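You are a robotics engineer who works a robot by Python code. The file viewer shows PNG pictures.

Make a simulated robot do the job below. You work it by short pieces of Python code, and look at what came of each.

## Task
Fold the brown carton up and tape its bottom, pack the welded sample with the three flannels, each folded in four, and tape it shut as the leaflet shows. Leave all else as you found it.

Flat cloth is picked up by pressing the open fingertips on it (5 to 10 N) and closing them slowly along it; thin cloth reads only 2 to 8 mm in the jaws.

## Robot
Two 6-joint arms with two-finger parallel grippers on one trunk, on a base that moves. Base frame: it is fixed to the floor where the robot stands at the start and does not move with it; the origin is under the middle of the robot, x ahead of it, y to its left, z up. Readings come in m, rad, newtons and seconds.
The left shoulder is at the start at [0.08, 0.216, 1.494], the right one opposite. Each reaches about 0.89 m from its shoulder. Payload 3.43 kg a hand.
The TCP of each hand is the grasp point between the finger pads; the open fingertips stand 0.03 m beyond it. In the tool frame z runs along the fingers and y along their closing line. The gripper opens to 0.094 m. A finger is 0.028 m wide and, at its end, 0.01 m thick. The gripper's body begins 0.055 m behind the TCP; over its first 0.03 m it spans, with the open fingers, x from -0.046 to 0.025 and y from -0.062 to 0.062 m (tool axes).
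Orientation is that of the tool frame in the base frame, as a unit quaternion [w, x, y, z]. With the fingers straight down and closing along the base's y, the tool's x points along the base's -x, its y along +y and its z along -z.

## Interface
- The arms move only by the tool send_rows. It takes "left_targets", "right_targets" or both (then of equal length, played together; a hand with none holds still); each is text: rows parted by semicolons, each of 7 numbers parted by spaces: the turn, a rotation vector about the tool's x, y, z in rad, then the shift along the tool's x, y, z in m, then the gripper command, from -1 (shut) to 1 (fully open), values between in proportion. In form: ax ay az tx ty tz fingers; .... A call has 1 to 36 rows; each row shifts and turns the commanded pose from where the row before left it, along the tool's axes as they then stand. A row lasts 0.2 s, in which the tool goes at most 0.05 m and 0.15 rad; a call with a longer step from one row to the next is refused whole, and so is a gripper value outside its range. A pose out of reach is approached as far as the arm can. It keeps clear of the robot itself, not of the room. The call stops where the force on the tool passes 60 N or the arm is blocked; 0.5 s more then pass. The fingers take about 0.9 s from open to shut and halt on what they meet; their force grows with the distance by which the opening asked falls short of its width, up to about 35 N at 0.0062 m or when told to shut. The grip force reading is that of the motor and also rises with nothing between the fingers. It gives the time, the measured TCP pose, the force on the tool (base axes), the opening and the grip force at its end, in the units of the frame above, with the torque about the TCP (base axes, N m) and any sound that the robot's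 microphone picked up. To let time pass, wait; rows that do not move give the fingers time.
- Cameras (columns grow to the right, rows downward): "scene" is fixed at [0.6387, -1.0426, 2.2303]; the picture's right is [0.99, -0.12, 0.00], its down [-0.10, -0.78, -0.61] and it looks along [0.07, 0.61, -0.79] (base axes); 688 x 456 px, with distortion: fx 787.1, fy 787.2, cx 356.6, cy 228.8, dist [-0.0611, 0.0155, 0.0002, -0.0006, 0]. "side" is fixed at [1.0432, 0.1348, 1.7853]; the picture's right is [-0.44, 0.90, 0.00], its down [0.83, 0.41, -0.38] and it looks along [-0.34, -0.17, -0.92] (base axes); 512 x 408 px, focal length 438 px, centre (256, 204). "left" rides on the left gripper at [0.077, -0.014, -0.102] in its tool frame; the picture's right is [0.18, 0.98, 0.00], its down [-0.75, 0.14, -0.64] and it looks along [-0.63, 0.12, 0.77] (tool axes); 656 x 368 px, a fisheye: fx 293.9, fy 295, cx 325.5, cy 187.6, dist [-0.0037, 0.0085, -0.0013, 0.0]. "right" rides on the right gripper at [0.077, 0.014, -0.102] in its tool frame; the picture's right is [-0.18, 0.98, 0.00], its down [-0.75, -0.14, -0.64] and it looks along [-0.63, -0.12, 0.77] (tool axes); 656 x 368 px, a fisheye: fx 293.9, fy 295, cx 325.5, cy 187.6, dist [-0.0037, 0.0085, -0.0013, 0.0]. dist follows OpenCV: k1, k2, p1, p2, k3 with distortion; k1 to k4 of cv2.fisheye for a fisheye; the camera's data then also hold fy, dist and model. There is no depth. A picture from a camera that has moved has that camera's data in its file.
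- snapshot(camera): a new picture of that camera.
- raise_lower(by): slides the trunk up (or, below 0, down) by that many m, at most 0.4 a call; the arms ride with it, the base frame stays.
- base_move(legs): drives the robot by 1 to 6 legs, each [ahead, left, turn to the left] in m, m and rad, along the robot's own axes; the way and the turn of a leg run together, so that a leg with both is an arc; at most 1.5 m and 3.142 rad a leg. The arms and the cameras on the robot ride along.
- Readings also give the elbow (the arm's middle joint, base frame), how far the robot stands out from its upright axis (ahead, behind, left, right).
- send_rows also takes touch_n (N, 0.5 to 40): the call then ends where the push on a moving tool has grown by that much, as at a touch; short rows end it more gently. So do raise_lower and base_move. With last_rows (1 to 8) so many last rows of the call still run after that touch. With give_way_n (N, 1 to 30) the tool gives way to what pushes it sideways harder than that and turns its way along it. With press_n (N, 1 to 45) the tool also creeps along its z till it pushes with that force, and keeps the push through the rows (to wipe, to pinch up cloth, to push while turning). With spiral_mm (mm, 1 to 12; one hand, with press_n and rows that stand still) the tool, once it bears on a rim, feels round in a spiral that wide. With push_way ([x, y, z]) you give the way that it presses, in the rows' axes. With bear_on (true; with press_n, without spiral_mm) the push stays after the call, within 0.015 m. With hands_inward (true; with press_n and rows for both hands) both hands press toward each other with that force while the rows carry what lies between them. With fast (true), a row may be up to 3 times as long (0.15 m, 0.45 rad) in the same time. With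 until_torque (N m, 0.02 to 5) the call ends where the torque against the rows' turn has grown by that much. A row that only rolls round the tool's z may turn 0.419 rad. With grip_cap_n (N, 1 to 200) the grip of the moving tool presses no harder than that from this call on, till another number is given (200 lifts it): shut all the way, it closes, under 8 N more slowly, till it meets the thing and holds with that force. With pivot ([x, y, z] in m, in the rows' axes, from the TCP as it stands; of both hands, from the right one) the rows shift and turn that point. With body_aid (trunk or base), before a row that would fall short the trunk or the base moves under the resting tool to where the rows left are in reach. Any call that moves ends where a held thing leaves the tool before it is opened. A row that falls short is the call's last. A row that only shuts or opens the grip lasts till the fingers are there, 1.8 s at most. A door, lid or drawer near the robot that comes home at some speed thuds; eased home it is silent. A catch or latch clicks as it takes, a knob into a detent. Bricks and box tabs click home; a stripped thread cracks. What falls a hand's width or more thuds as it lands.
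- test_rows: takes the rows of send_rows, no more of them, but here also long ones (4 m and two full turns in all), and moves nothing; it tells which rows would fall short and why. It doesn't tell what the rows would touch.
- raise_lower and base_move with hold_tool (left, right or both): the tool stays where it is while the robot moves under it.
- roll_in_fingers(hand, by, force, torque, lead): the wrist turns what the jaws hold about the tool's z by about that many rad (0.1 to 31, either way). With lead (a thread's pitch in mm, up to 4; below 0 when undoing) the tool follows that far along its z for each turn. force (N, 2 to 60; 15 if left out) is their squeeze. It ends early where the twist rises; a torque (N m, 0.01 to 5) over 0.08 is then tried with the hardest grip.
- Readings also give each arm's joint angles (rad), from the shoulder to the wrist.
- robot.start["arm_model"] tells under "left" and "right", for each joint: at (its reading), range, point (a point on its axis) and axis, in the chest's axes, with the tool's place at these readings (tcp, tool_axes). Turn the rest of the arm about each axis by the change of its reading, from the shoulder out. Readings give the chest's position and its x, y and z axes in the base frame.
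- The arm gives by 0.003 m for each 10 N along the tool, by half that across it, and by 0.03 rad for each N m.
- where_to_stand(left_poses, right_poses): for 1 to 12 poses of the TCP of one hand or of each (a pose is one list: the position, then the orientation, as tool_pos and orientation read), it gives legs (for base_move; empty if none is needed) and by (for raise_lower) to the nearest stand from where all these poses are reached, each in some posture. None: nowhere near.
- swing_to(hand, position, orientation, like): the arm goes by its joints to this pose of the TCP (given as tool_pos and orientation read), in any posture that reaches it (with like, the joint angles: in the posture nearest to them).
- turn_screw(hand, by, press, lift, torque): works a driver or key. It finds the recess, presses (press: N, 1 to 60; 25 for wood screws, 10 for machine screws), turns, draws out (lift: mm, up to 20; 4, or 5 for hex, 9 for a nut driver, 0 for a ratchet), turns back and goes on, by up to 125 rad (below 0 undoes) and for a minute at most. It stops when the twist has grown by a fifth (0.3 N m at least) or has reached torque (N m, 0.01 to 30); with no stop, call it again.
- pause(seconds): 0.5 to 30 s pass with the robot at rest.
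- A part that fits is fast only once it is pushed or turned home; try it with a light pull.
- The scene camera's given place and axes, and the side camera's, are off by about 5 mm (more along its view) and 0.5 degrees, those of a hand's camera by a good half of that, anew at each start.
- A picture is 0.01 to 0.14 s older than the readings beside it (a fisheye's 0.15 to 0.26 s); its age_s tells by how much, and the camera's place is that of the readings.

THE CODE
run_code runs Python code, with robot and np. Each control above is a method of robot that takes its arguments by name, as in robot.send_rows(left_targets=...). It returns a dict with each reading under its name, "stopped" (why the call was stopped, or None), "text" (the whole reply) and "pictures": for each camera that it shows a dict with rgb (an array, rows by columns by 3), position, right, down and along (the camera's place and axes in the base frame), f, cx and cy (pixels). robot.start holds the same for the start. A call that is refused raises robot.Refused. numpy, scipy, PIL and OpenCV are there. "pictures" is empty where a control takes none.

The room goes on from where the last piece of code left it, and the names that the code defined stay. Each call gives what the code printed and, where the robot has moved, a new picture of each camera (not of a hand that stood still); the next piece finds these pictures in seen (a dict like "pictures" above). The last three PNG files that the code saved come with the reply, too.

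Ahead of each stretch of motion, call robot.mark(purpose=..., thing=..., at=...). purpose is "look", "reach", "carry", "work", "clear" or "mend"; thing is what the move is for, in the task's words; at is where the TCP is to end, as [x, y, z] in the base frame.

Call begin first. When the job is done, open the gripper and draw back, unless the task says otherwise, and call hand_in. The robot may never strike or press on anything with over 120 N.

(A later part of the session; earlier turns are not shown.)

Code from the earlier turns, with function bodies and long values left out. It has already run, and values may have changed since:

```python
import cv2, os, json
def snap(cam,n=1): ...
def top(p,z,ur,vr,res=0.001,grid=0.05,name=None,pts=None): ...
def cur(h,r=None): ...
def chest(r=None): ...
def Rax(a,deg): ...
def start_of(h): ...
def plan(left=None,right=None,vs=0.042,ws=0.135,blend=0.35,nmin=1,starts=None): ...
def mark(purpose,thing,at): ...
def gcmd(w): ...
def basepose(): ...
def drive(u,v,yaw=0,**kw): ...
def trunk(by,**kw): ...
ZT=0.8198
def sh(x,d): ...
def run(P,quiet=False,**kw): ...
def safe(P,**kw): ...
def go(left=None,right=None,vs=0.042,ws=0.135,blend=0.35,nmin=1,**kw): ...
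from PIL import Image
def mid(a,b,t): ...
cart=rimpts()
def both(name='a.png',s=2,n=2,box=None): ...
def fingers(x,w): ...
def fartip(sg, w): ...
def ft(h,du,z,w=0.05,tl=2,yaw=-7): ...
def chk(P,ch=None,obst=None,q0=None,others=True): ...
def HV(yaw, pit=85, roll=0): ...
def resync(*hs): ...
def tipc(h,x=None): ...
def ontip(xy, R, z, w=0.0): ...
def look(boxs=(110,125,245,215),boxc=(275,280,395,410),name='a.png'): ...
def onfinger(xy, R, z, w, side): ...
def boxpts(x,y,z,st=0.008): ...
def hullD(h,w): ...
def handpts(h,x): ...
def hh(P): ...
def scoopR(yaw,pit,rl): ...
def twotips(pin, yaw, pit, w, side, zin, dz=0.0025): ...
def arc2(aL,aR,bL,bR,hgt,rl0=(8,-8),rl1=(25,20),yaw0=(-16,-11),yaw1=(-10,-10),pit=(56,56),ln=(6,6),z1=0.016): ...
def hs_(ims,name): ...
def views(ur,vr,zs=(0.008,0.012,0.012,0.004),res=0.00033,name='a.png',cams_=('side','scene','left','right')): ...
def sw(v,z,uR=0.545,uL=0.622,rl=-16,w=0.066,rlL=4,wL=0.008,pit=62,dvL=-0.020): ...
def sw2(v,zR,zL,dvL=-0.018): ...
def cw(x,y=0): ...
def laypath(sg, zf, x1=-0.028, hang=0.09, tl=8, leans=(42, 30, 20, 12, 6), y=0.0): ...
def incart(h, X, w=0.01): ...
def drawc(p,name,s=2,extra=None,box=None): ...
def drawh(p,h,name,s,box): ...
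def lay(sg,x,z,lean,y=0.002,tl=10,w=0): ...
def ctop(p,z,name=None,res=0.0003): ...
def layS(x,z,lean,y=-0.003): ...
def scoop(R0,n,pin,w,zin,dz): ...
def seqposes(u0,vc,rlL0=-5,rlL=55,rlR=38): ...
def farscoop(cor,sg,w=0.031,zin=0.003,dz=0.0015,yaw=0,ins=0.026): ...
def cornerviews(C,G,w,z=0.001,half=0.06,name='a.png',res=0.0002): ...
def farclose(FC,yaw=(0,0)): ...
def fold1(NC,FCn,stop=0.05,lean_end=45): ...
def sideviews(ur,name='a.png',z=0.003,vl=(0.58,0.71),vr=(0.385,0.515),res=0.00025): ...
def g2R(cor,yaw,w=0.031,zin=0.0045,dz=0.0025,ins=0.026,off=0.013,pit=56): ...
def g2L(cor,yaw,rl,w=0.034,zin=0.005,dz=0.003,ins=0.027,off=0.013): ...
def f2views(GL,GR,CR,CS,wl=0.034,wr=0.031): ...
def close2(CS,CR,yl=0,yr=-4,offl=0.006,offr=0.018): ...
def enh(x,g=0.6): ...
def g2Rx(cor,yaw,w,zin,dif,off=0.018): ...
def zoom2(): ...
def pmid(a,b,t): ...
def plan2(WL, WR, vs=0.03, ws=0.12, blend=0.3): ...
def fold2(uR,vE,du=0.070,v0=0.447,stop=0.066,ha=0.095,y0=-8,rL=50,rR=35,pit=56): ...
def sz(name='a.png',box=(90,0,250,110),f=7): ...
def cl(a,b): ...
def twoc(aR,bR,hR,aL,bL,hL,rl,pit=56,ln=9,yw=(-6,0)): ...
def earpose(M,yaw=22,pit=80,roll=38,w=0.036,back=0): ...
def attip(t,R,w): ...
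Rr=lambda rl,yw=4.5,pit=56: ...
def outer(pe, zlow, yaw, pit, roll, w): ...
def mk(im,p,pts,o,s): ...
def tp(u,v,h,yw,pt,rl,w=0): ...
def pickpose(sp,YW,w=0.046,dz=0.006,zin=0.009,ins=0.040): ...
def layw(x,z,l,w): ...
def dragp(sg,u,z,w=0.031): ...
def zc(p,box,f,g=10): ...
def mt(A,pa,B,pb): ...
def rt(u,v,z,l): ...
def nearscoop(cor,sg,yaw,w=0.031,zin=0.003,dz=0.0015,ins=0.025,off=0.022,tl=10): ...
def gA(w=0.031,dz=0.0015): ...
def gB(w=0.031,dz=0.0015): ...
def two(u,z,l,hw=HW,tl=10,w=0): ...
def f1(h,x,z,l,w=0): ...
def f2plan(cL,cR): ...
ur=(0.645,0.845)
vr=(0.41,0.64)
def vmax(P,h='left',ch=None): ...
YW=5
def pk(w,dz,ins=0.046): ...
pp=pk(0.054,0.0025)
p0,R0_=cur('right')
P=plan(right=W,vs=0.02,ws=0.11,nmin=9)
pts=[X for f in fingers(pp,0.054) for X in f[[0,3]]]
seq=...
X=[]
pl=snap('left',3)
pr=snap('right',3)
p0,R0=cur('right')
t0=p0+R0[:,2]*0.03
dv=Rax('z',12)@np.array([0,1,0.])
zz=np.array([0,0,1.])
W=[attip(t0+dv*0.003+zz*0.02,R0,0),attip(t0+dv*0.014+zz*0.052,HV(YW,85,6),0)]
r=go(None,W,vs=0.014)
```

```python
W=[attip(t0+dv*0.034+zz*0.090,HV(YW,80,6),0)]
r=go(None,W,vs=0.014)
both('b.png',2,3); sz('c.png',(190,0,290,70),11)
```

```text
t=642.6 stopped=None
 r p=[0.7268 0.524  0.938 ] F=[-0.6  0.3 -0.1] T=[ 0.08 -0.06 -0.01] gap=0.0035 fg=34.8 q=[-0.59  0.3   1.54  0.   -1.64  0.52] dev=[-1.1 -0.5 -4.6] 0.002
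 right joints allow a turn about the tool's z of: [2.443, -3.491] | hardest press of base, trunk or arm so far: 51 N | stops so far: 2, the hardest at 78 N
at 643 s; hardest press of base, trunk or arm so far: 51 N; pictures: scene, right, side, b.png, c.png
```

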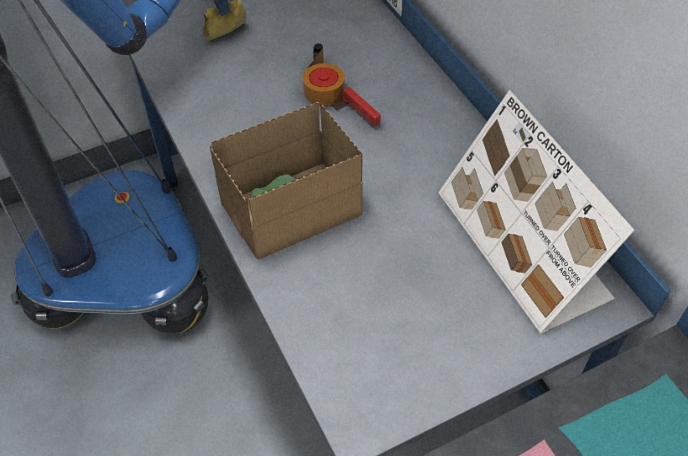

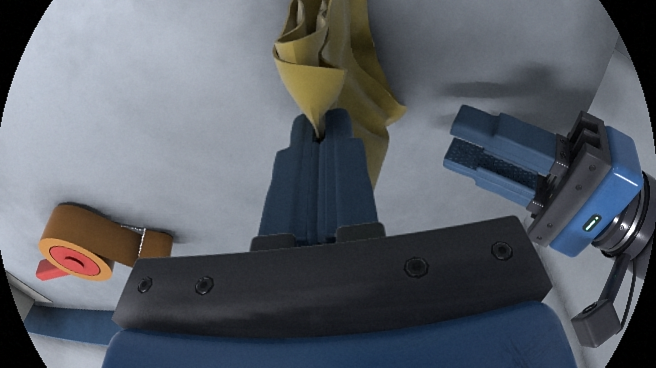

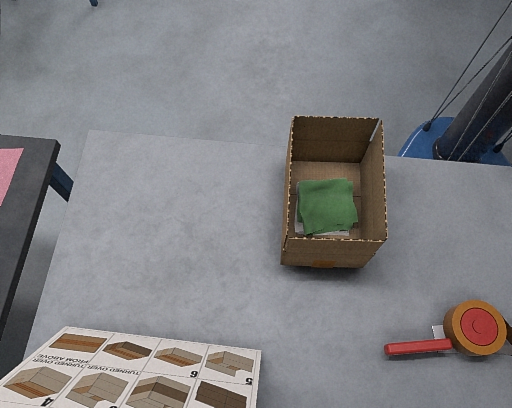

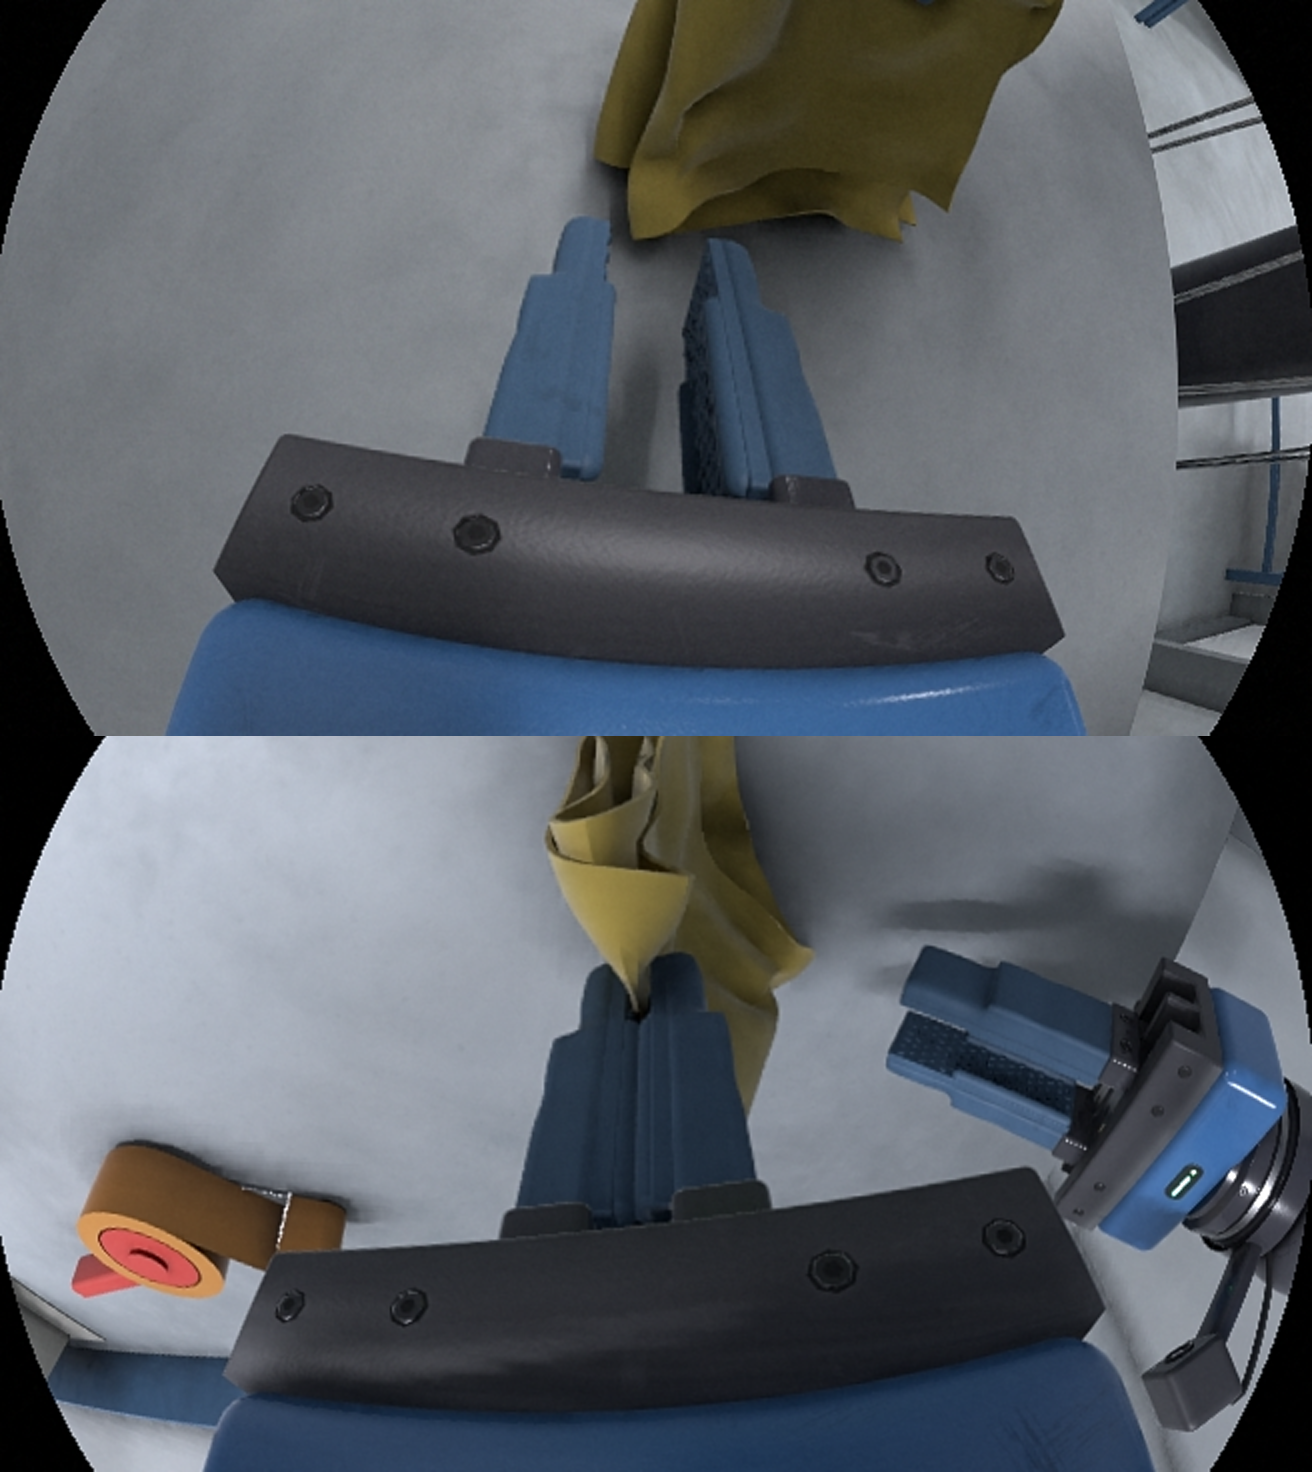

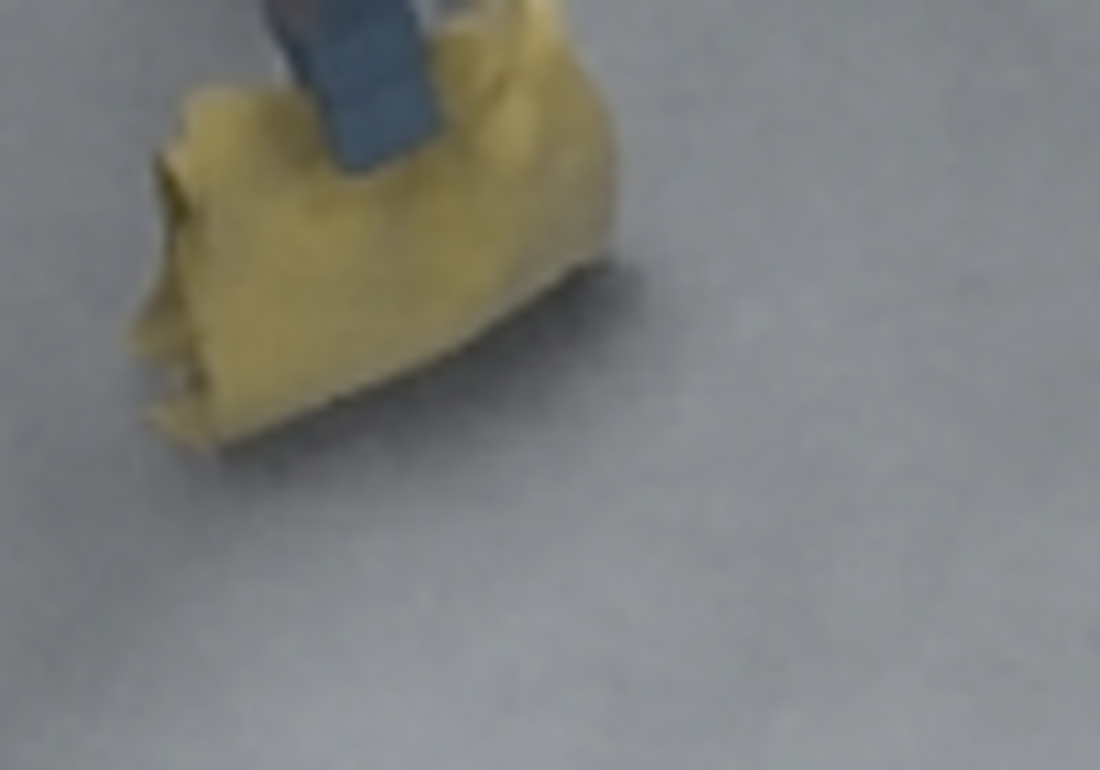

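```python
W=[attip(t0+dv*0.036+zz*0.135,HV(0,74,6),0)]
print(hh({'left':[start_of('left')],'right':W}))
r=go(None,W,vs=0.016)
both('b.png',2,3); sz('c.png',(190,0,290,70),11)
```

```text
[0.079]
t=644.0 stopped=None
 r p=[0.7235 0.5267 0.9825] F=[-0.7  0.5 -1.2] T=[-0.   -0.03  0.14] gap=0.0035 fg=35.2 q=[-0.64  0.28  1.7  -0.08 -1.7   0.63] dev=[-0.7 -0.3 -4.4] 0.005
 right joints allow a turn about the tool's z of: [2.269, -3.491] | hardest press of base, trunk or arm so far: 51 N | stops so far: 2, the hardest at 78 N
at 645 s; hardest press of base, trunk or arm so far: 51 N; pictures: scene, right, side, b.png, c.png
```

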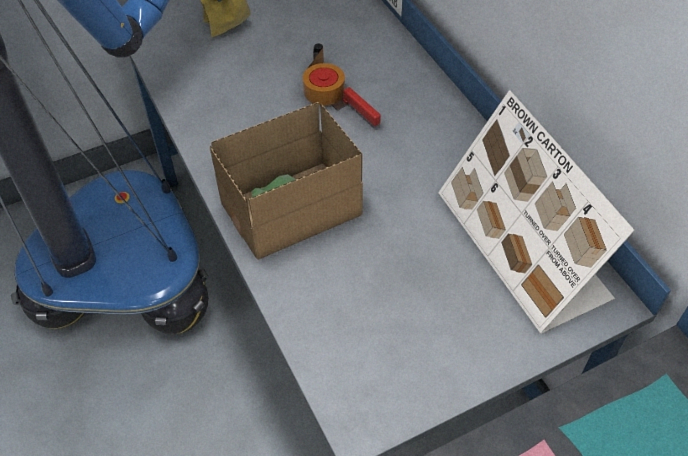

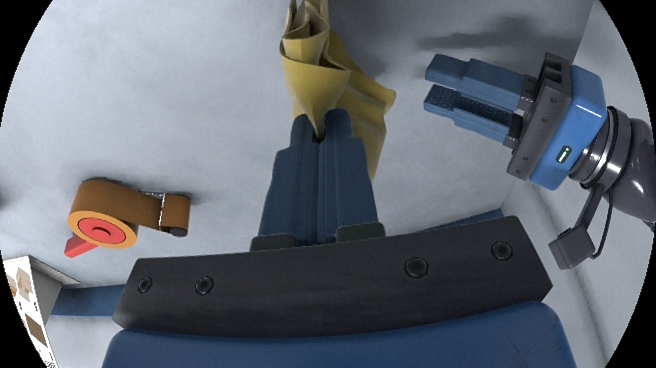

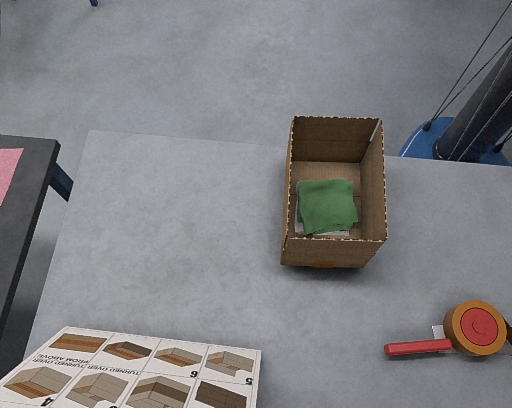

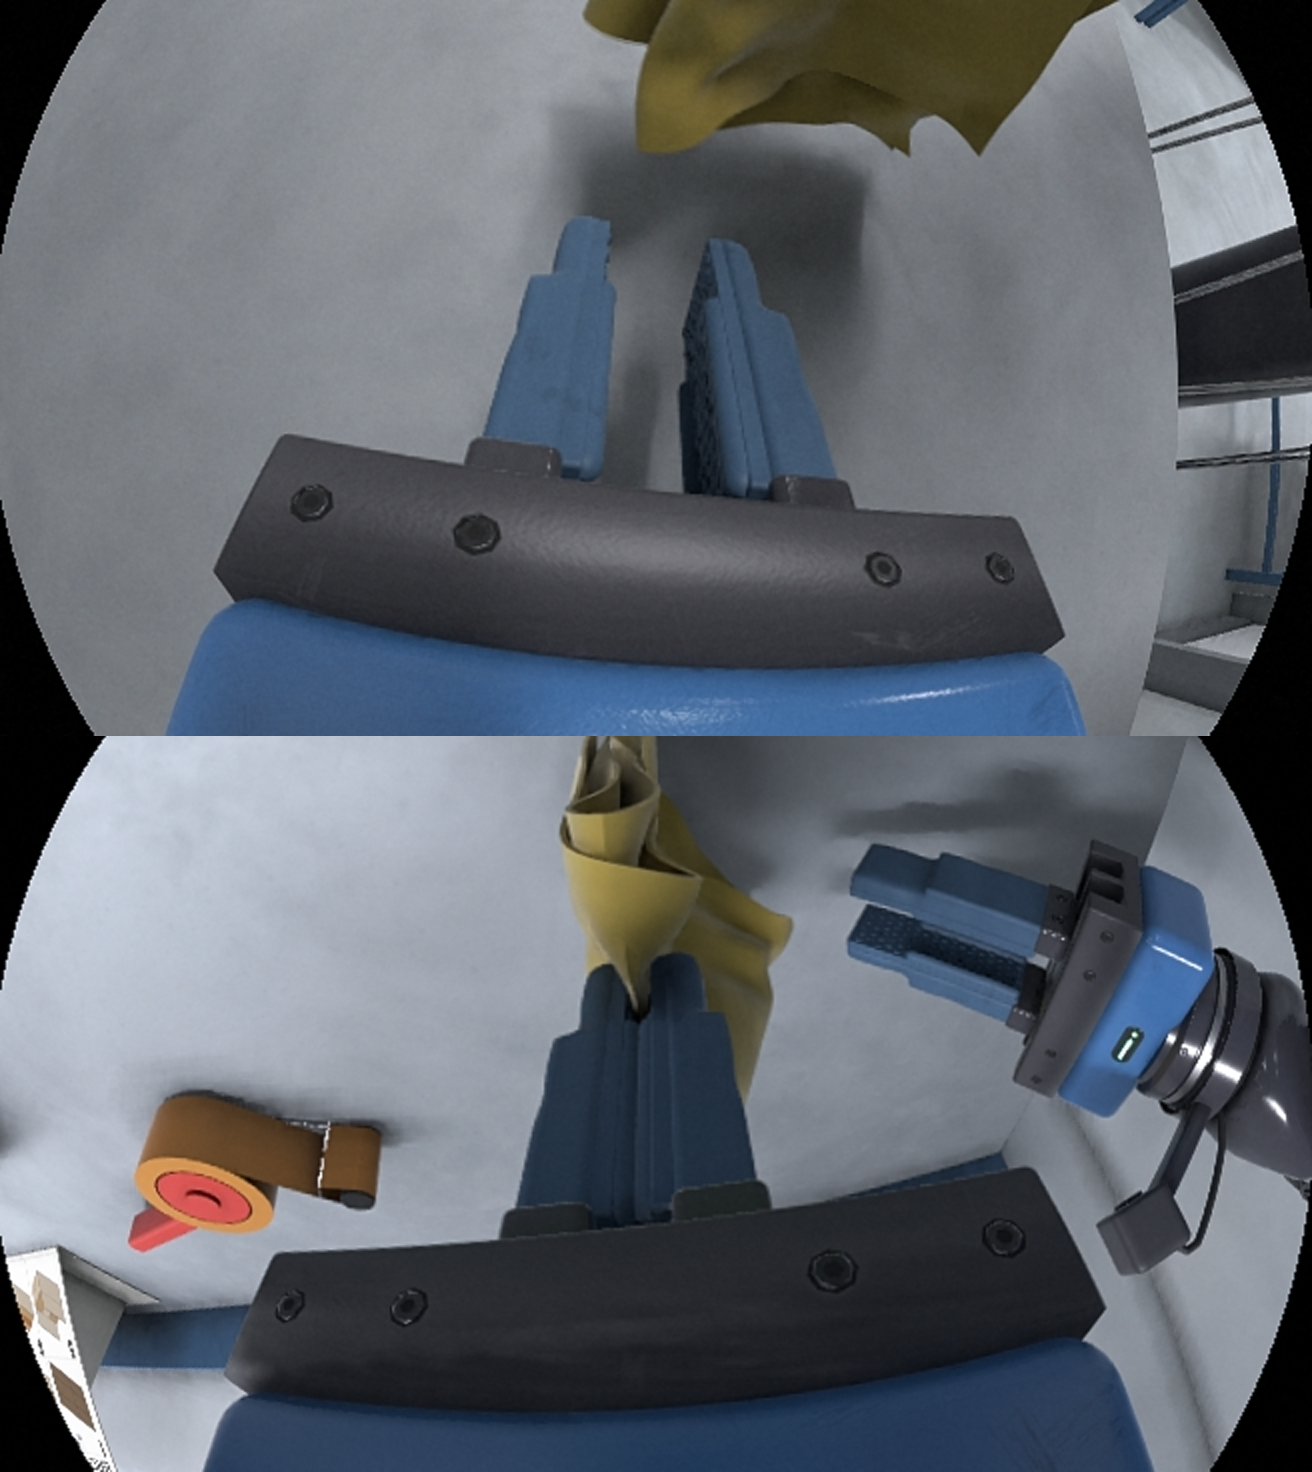

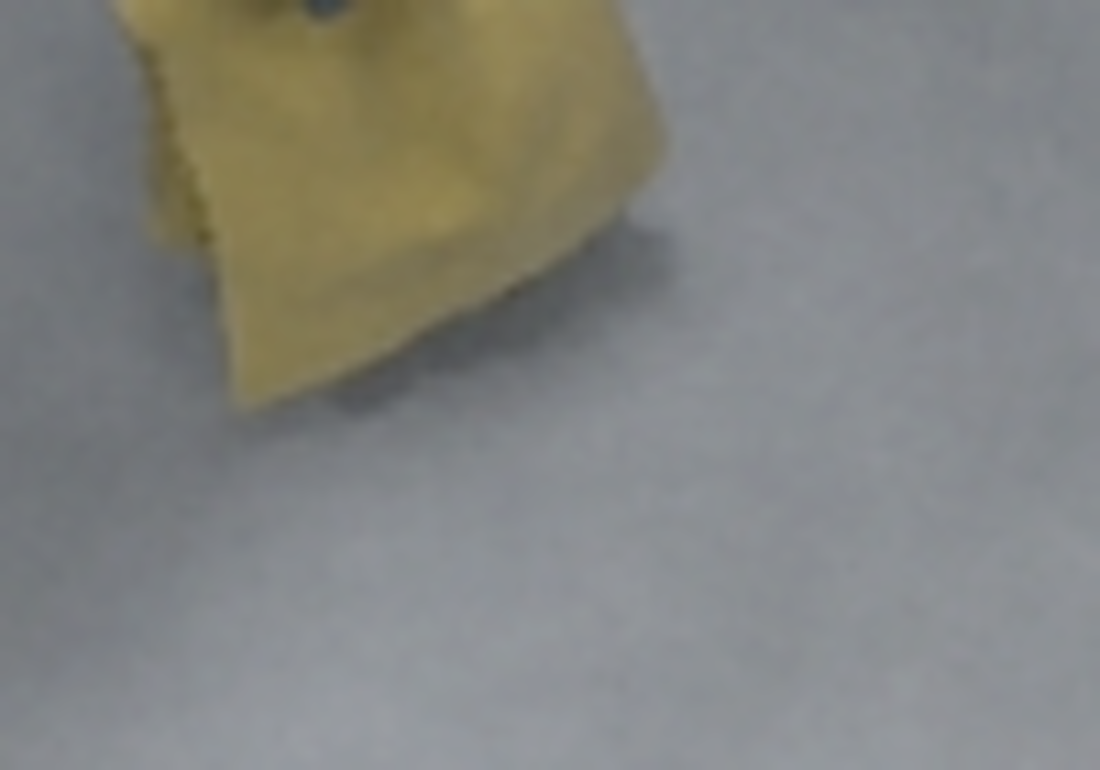

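```python
bp,ba=basepose(); off=np.array([bp[0]-0.16,bp[1]+0.065,chest()[0][2]-1.49])
L=lay(-1,0.052,0.337,36); L=(L[0]+off,L[1],-1)
a3=start_of('right')
W=[((a3[0]+L[0])/2+[0,0.008,0.01],mid(a3[1],L[1],0.5),-1),L]
P=plan(right=W,vs=0.024,ws=0.09); chk(P); print(len(P['right']),vmax({'left':[start_of('left')]}))
# dry check of the parked left hand during the drive
xl=sh(start_of('left'),(0,0,1.49-chest()[0][2])); print('left lowest',handpts('left',xl)[:,2].min()-ZT)
r=safe(P)
if not r['bad']:
    r=trunk(1.49-chest()[0][2]); 
    both('b.png',2,2)
```

```text
right mar [1.23 1.31 0.3  2.78 0.23 1.05]  min|q6| 1.71 maxdq 0.07 Dmax 0.500 end [-0.39  0.15  2.27 -0.08 -1.78  1.95] | carton 0.268@19 mast 0.070 lowest 0.1374
arms 0.076@0 of 20 (end 0.235)
20 0.8366548694850222
left lowest 0.10614567162416355
t=649.2 stopped=None
 r p=[0.7369 0.3999 1.119 ] F=[ 0.1  1.7 -1. ] T=[-0.13  0.16  0.1 ] gap=0.0035 fg=35.0 q=[-0.39  0.14  2.27 -0.08 -1.76  1.96] dev=[-1.  -1.3 -4.1] 0.003
 right joints allow a turn about the tool's z of: [1.047, -4.887] | hardest press of base, trunk or arm so far: 51 N | stops so far: 2, the hardest at 78 N
t=650.6 stopped=None
 l p=[0.7779 0.6451 0.9559] F=[ 0.2  1.2 -1.3] T=[-0.25  0.22 -0.04] gap=0.0218 fg=0.0 q=[ 0.26  0.38  1.08  0.81 -1.68  1.34]
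 r p=[0.7368 0.4004 1.1833] F=[-0.7 -0.6  0.4] T=[ 0.02 -0.09  0.17] gap=0.0035 fg=35.0 q=[-0.39  0.14  2.26 -0.08 -1.76  1.96]
 hardest press of base, trunk or arm so far: 51 N | stops so far: 2, the hardest at 78 N
chest [0.2337 0.4586 1.4897]
at 651 s; hardest press of base, trunk or arm so far: 51 N; pictures: scene, right, left, side, b.png
```

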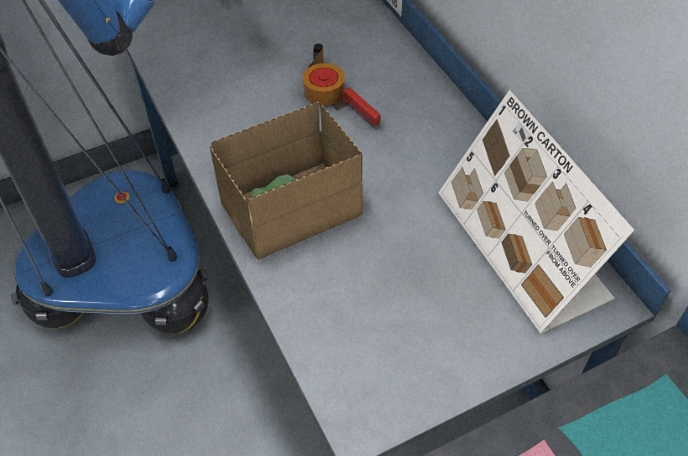

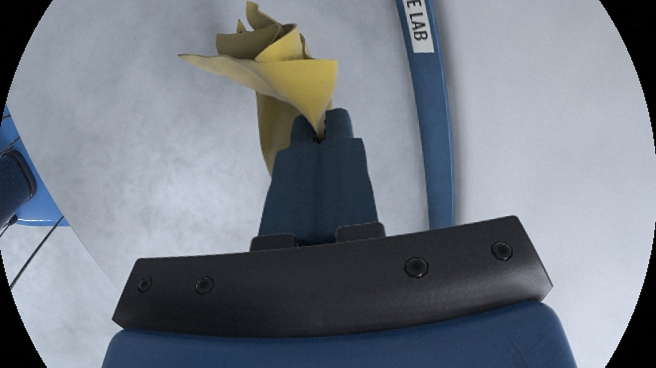

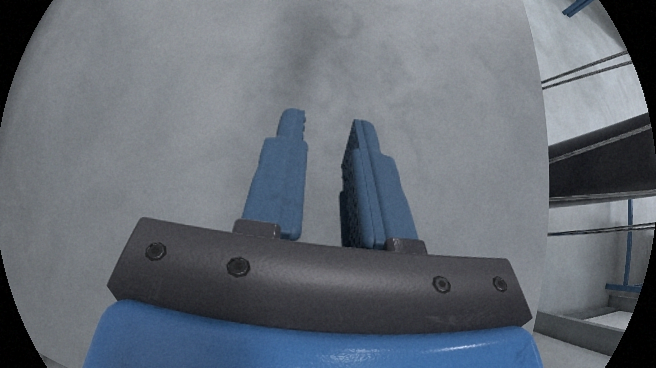

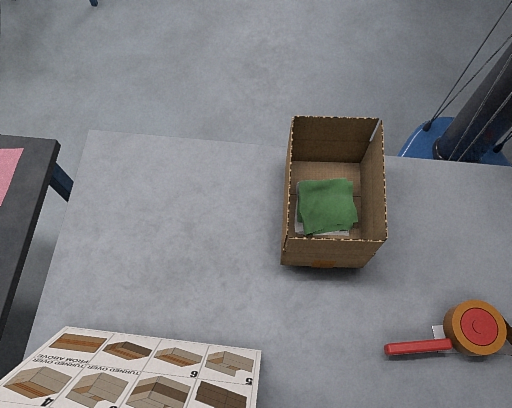

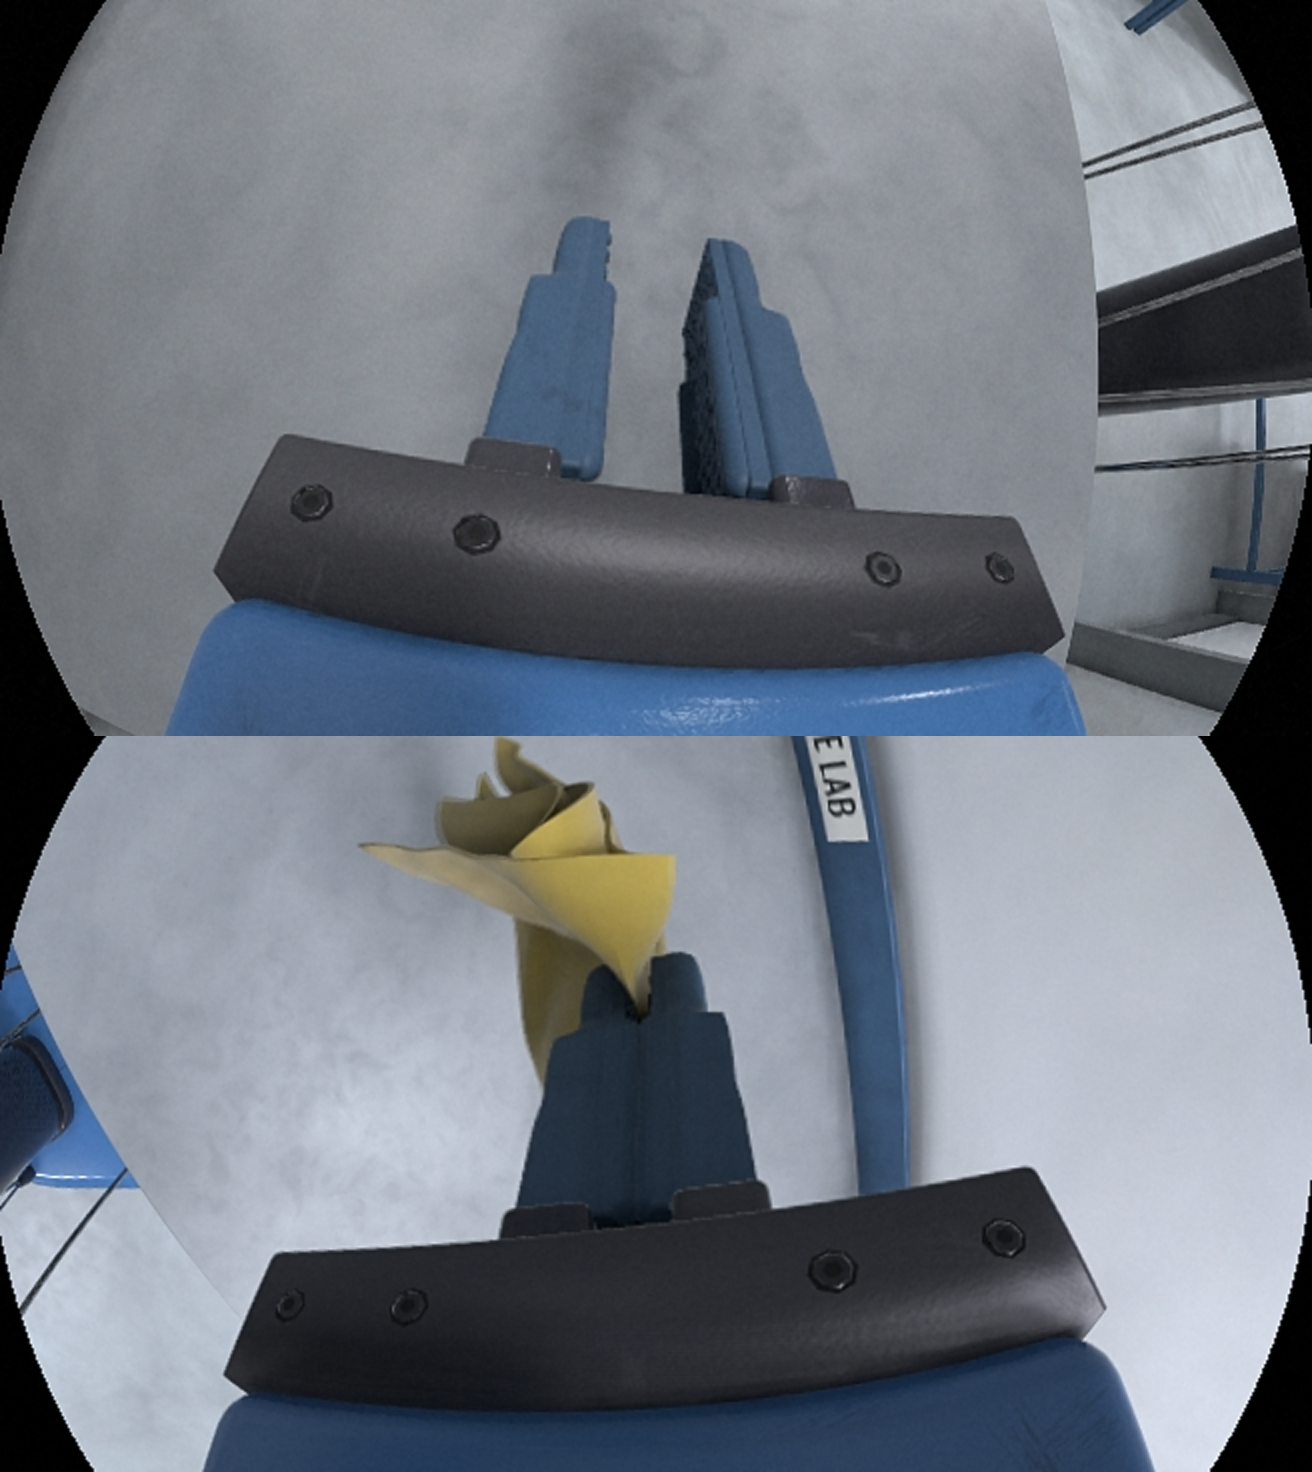

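```python
r=drive(0.16,-0.065,0.0155)
IM={c:snap(c,5) for c in('right','side','scene')}
A=cv2.resize(IM['side']['rgb'][60:280,240:420],None,fx=5,fy=5,interpolation=cv2.INTER_CUBIC)
Image.fromarray(A).save('a.png'); drawc(IM['right'],'b.png'); sz('c.png',(190,60,390,240),5); print(tipc('right'),cw(0.052,0))
```

```text
t=654.9 stopped=None
 l p=[0.7078 0.1603 0.9558] F=[ 0.   0.6 -0.8] T=[-0.11  0.05  0.31] gap=0.0218 fg=0.0 q=[ 0.26  0.38  1.08  0.81 -1.68  1.34]
 r p=[ 0.6742 -0.0852  1.1845] F=[-0.8 -0.7 -0.2] T=[ 0.3  -0.    0.23] gap=0.0035 fg=34.9 q=[-0.39  0.14  2.27 -0.08 -1.76  1.96]
 hardest press of base, trunk or arm so far: 51 N | stops so far: 2, the hardest at 78 N
base (array([ 0.1705, -0.0424]), np.float64(0.0275119296270821)) [ 0.1696 -0.041   1.4897]
[ 0.6916 -0.0801  1.1606] [ 0.6843 -0.1157]
at 656 s; hardest press of base, trunk or arm so far: 51 N; pictures: scene, right, left, side, a.png, b.png, c.png
```

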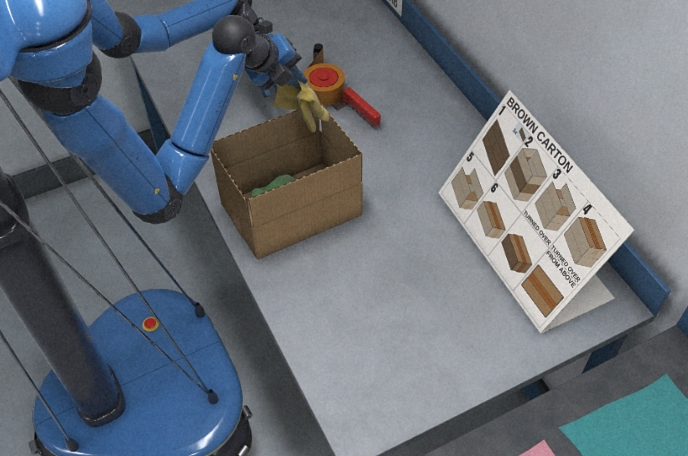

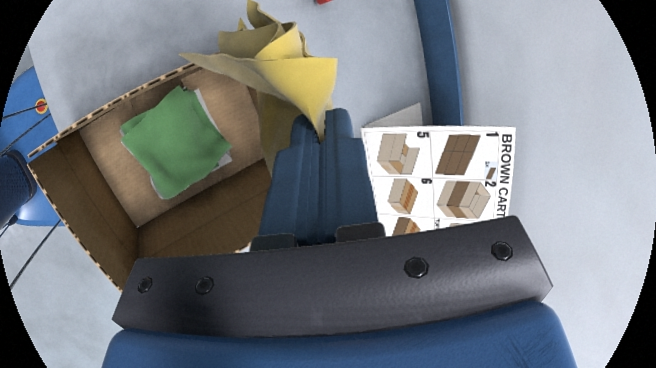

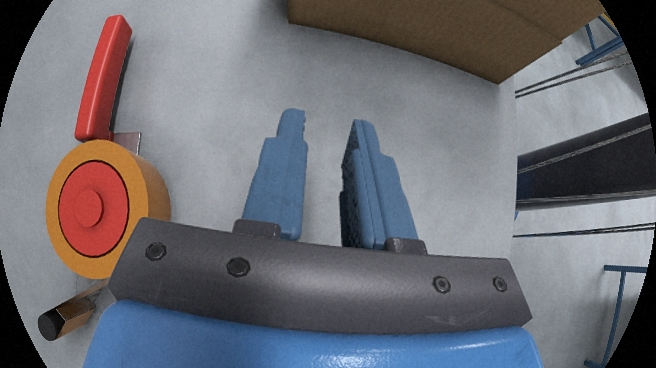

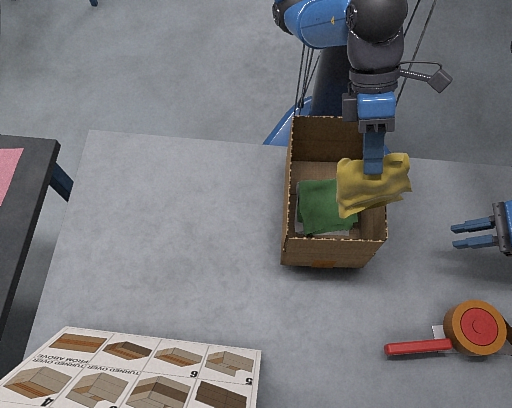

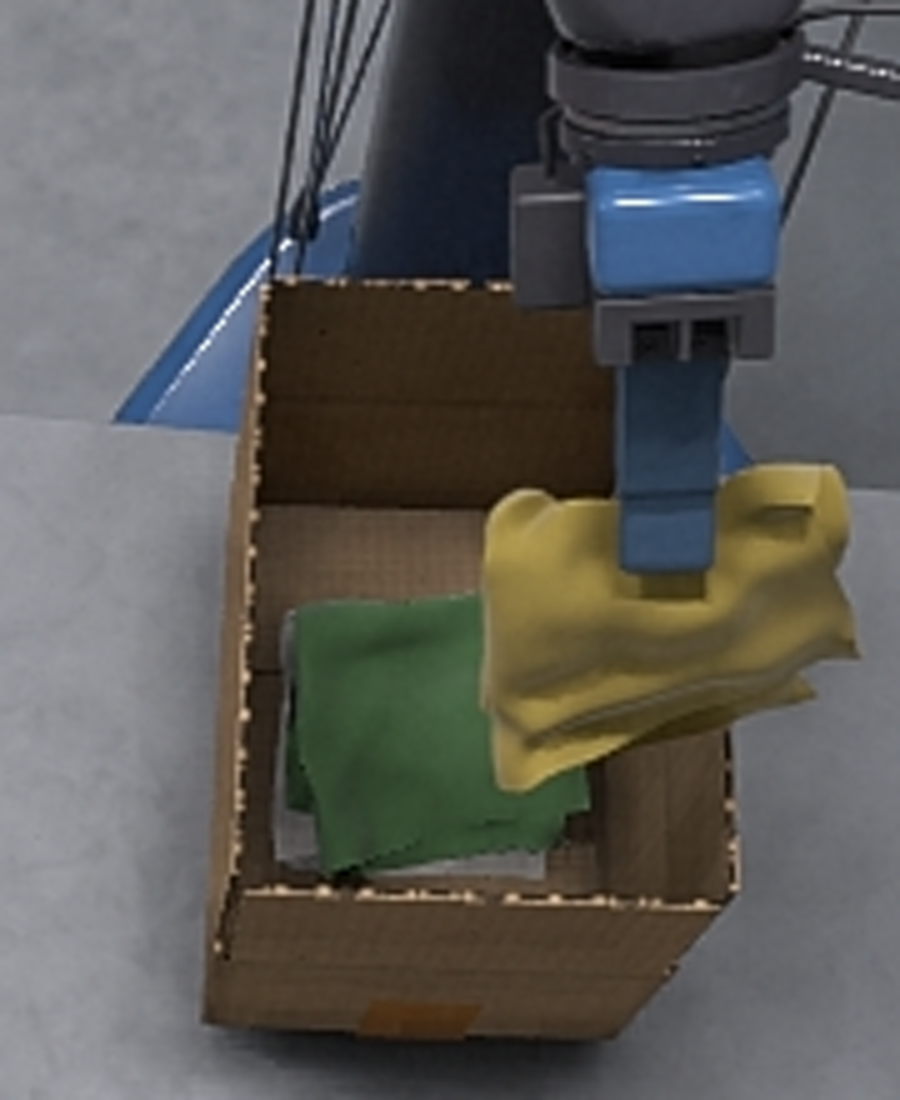

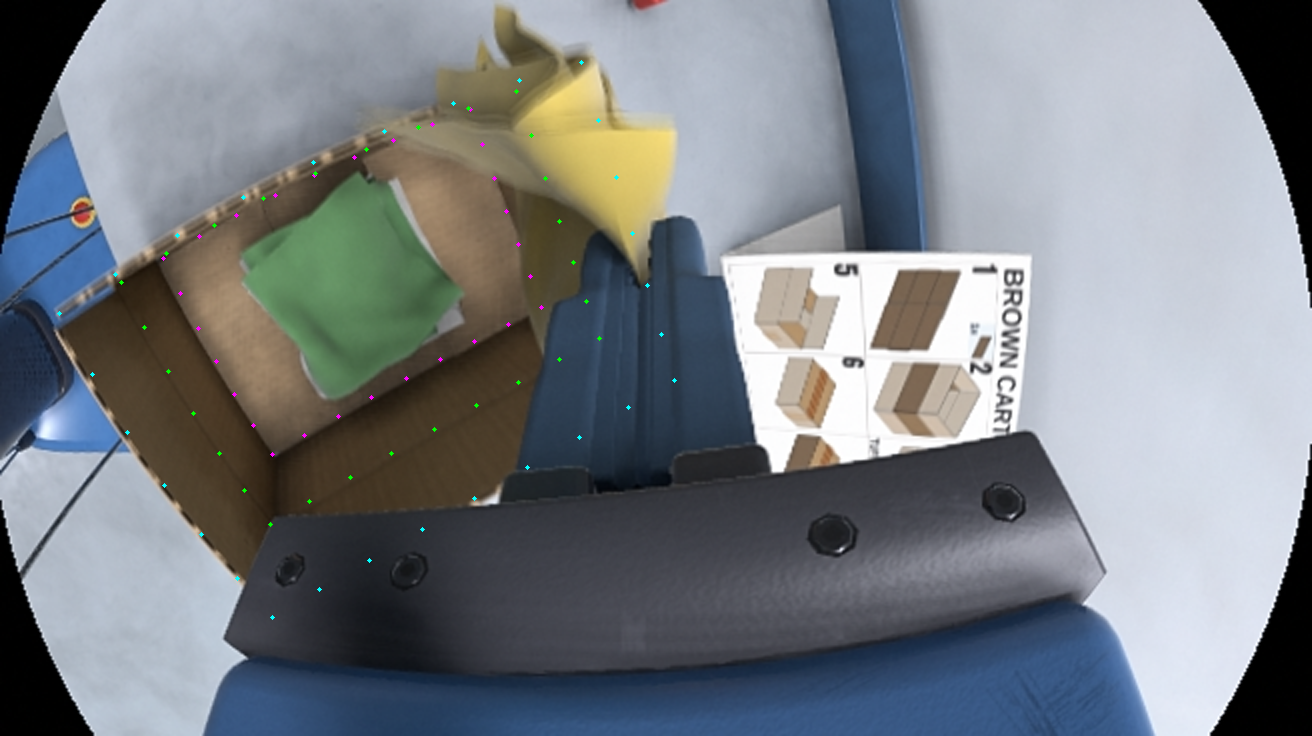

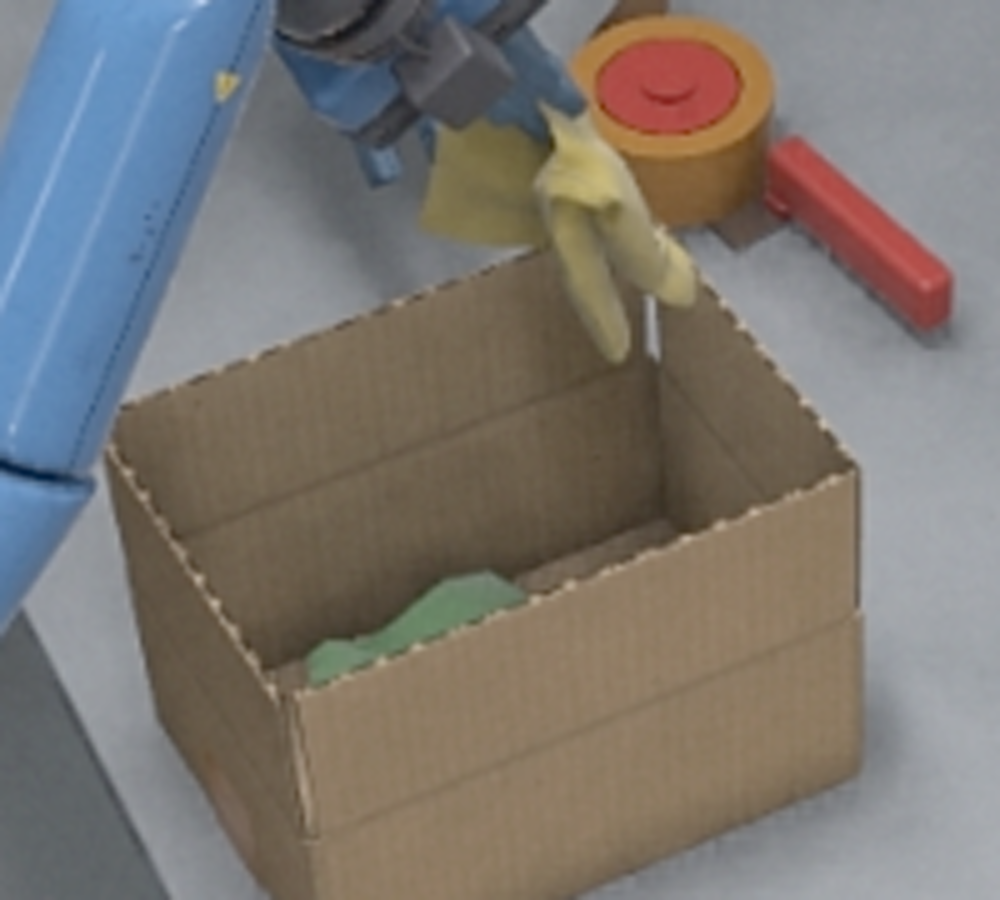

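```python
W=[lay(-1,x,z,l,y=0.002) for x,z,l in((0.048,0.325,35),(0.046,0.28,32),(0.048,0.22,26),(0.064,0.165,17),(0.068,0.142,14))]
P=plan(None,W,vs=0.022,ws=0.09); print(incart('right',P['right'],0.004)); chk(P,chest(),cart)
if incart('right',P['right'],0.004).min()>0.002: r=safe(P)
IM={c:snap(c,5) for c in('right','side','scene')}
A=cv2.resize(IM['side']['rgb'][100:280,260:420],None,fx=6,fy=6,interpolation=cv2.INTER_CUBIC)
Image.fromarray(A).save('a.png'); Image.fromarray(cv2.resize(IM['right']['rgb'],None,fx=2,fy=2,interpolation=cv2.INTER_CUBIC)).save('b.png'); sz('c.png',(200,90,380,240),6)
```

```text
[0.045 0.115 0.075 0.028]
right mar [1.49 1.17 0.26 2.75 0.24 1.05]  min|q6| 1.58 maxdq 0.10 Dmax 0.500 end [-0.21  0.14  1.72  0.11 -1.58  1.83] | carton 0.017@11 mast 0.080 lowest 0.1430
arms 0.202@11 of 12 (end 0.202)
t=659.5 stopped=None
 r p=[ 0.6926 -0.124   0.9943] F=[-0.6  2.1  1.5] T=[-0.16  0.07  0.15] gap=0.0035 fg=34.5 q=[-0.21  0.13  1.73  0.12 -1.58  1.83] dev=[-0.6 -1.5 -0.5] 0.008
 right joints allow a turn about the tool's z of: [1.047, -4.712] | hardest press of base, trunk or arm so far: 51 N | stops so far: 2, the hardest at 78 N
at 660 s; hardest press of base, trunk or arm so far: 51 N; pictures: scene, right, side, a.png, b.png, c.png
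```

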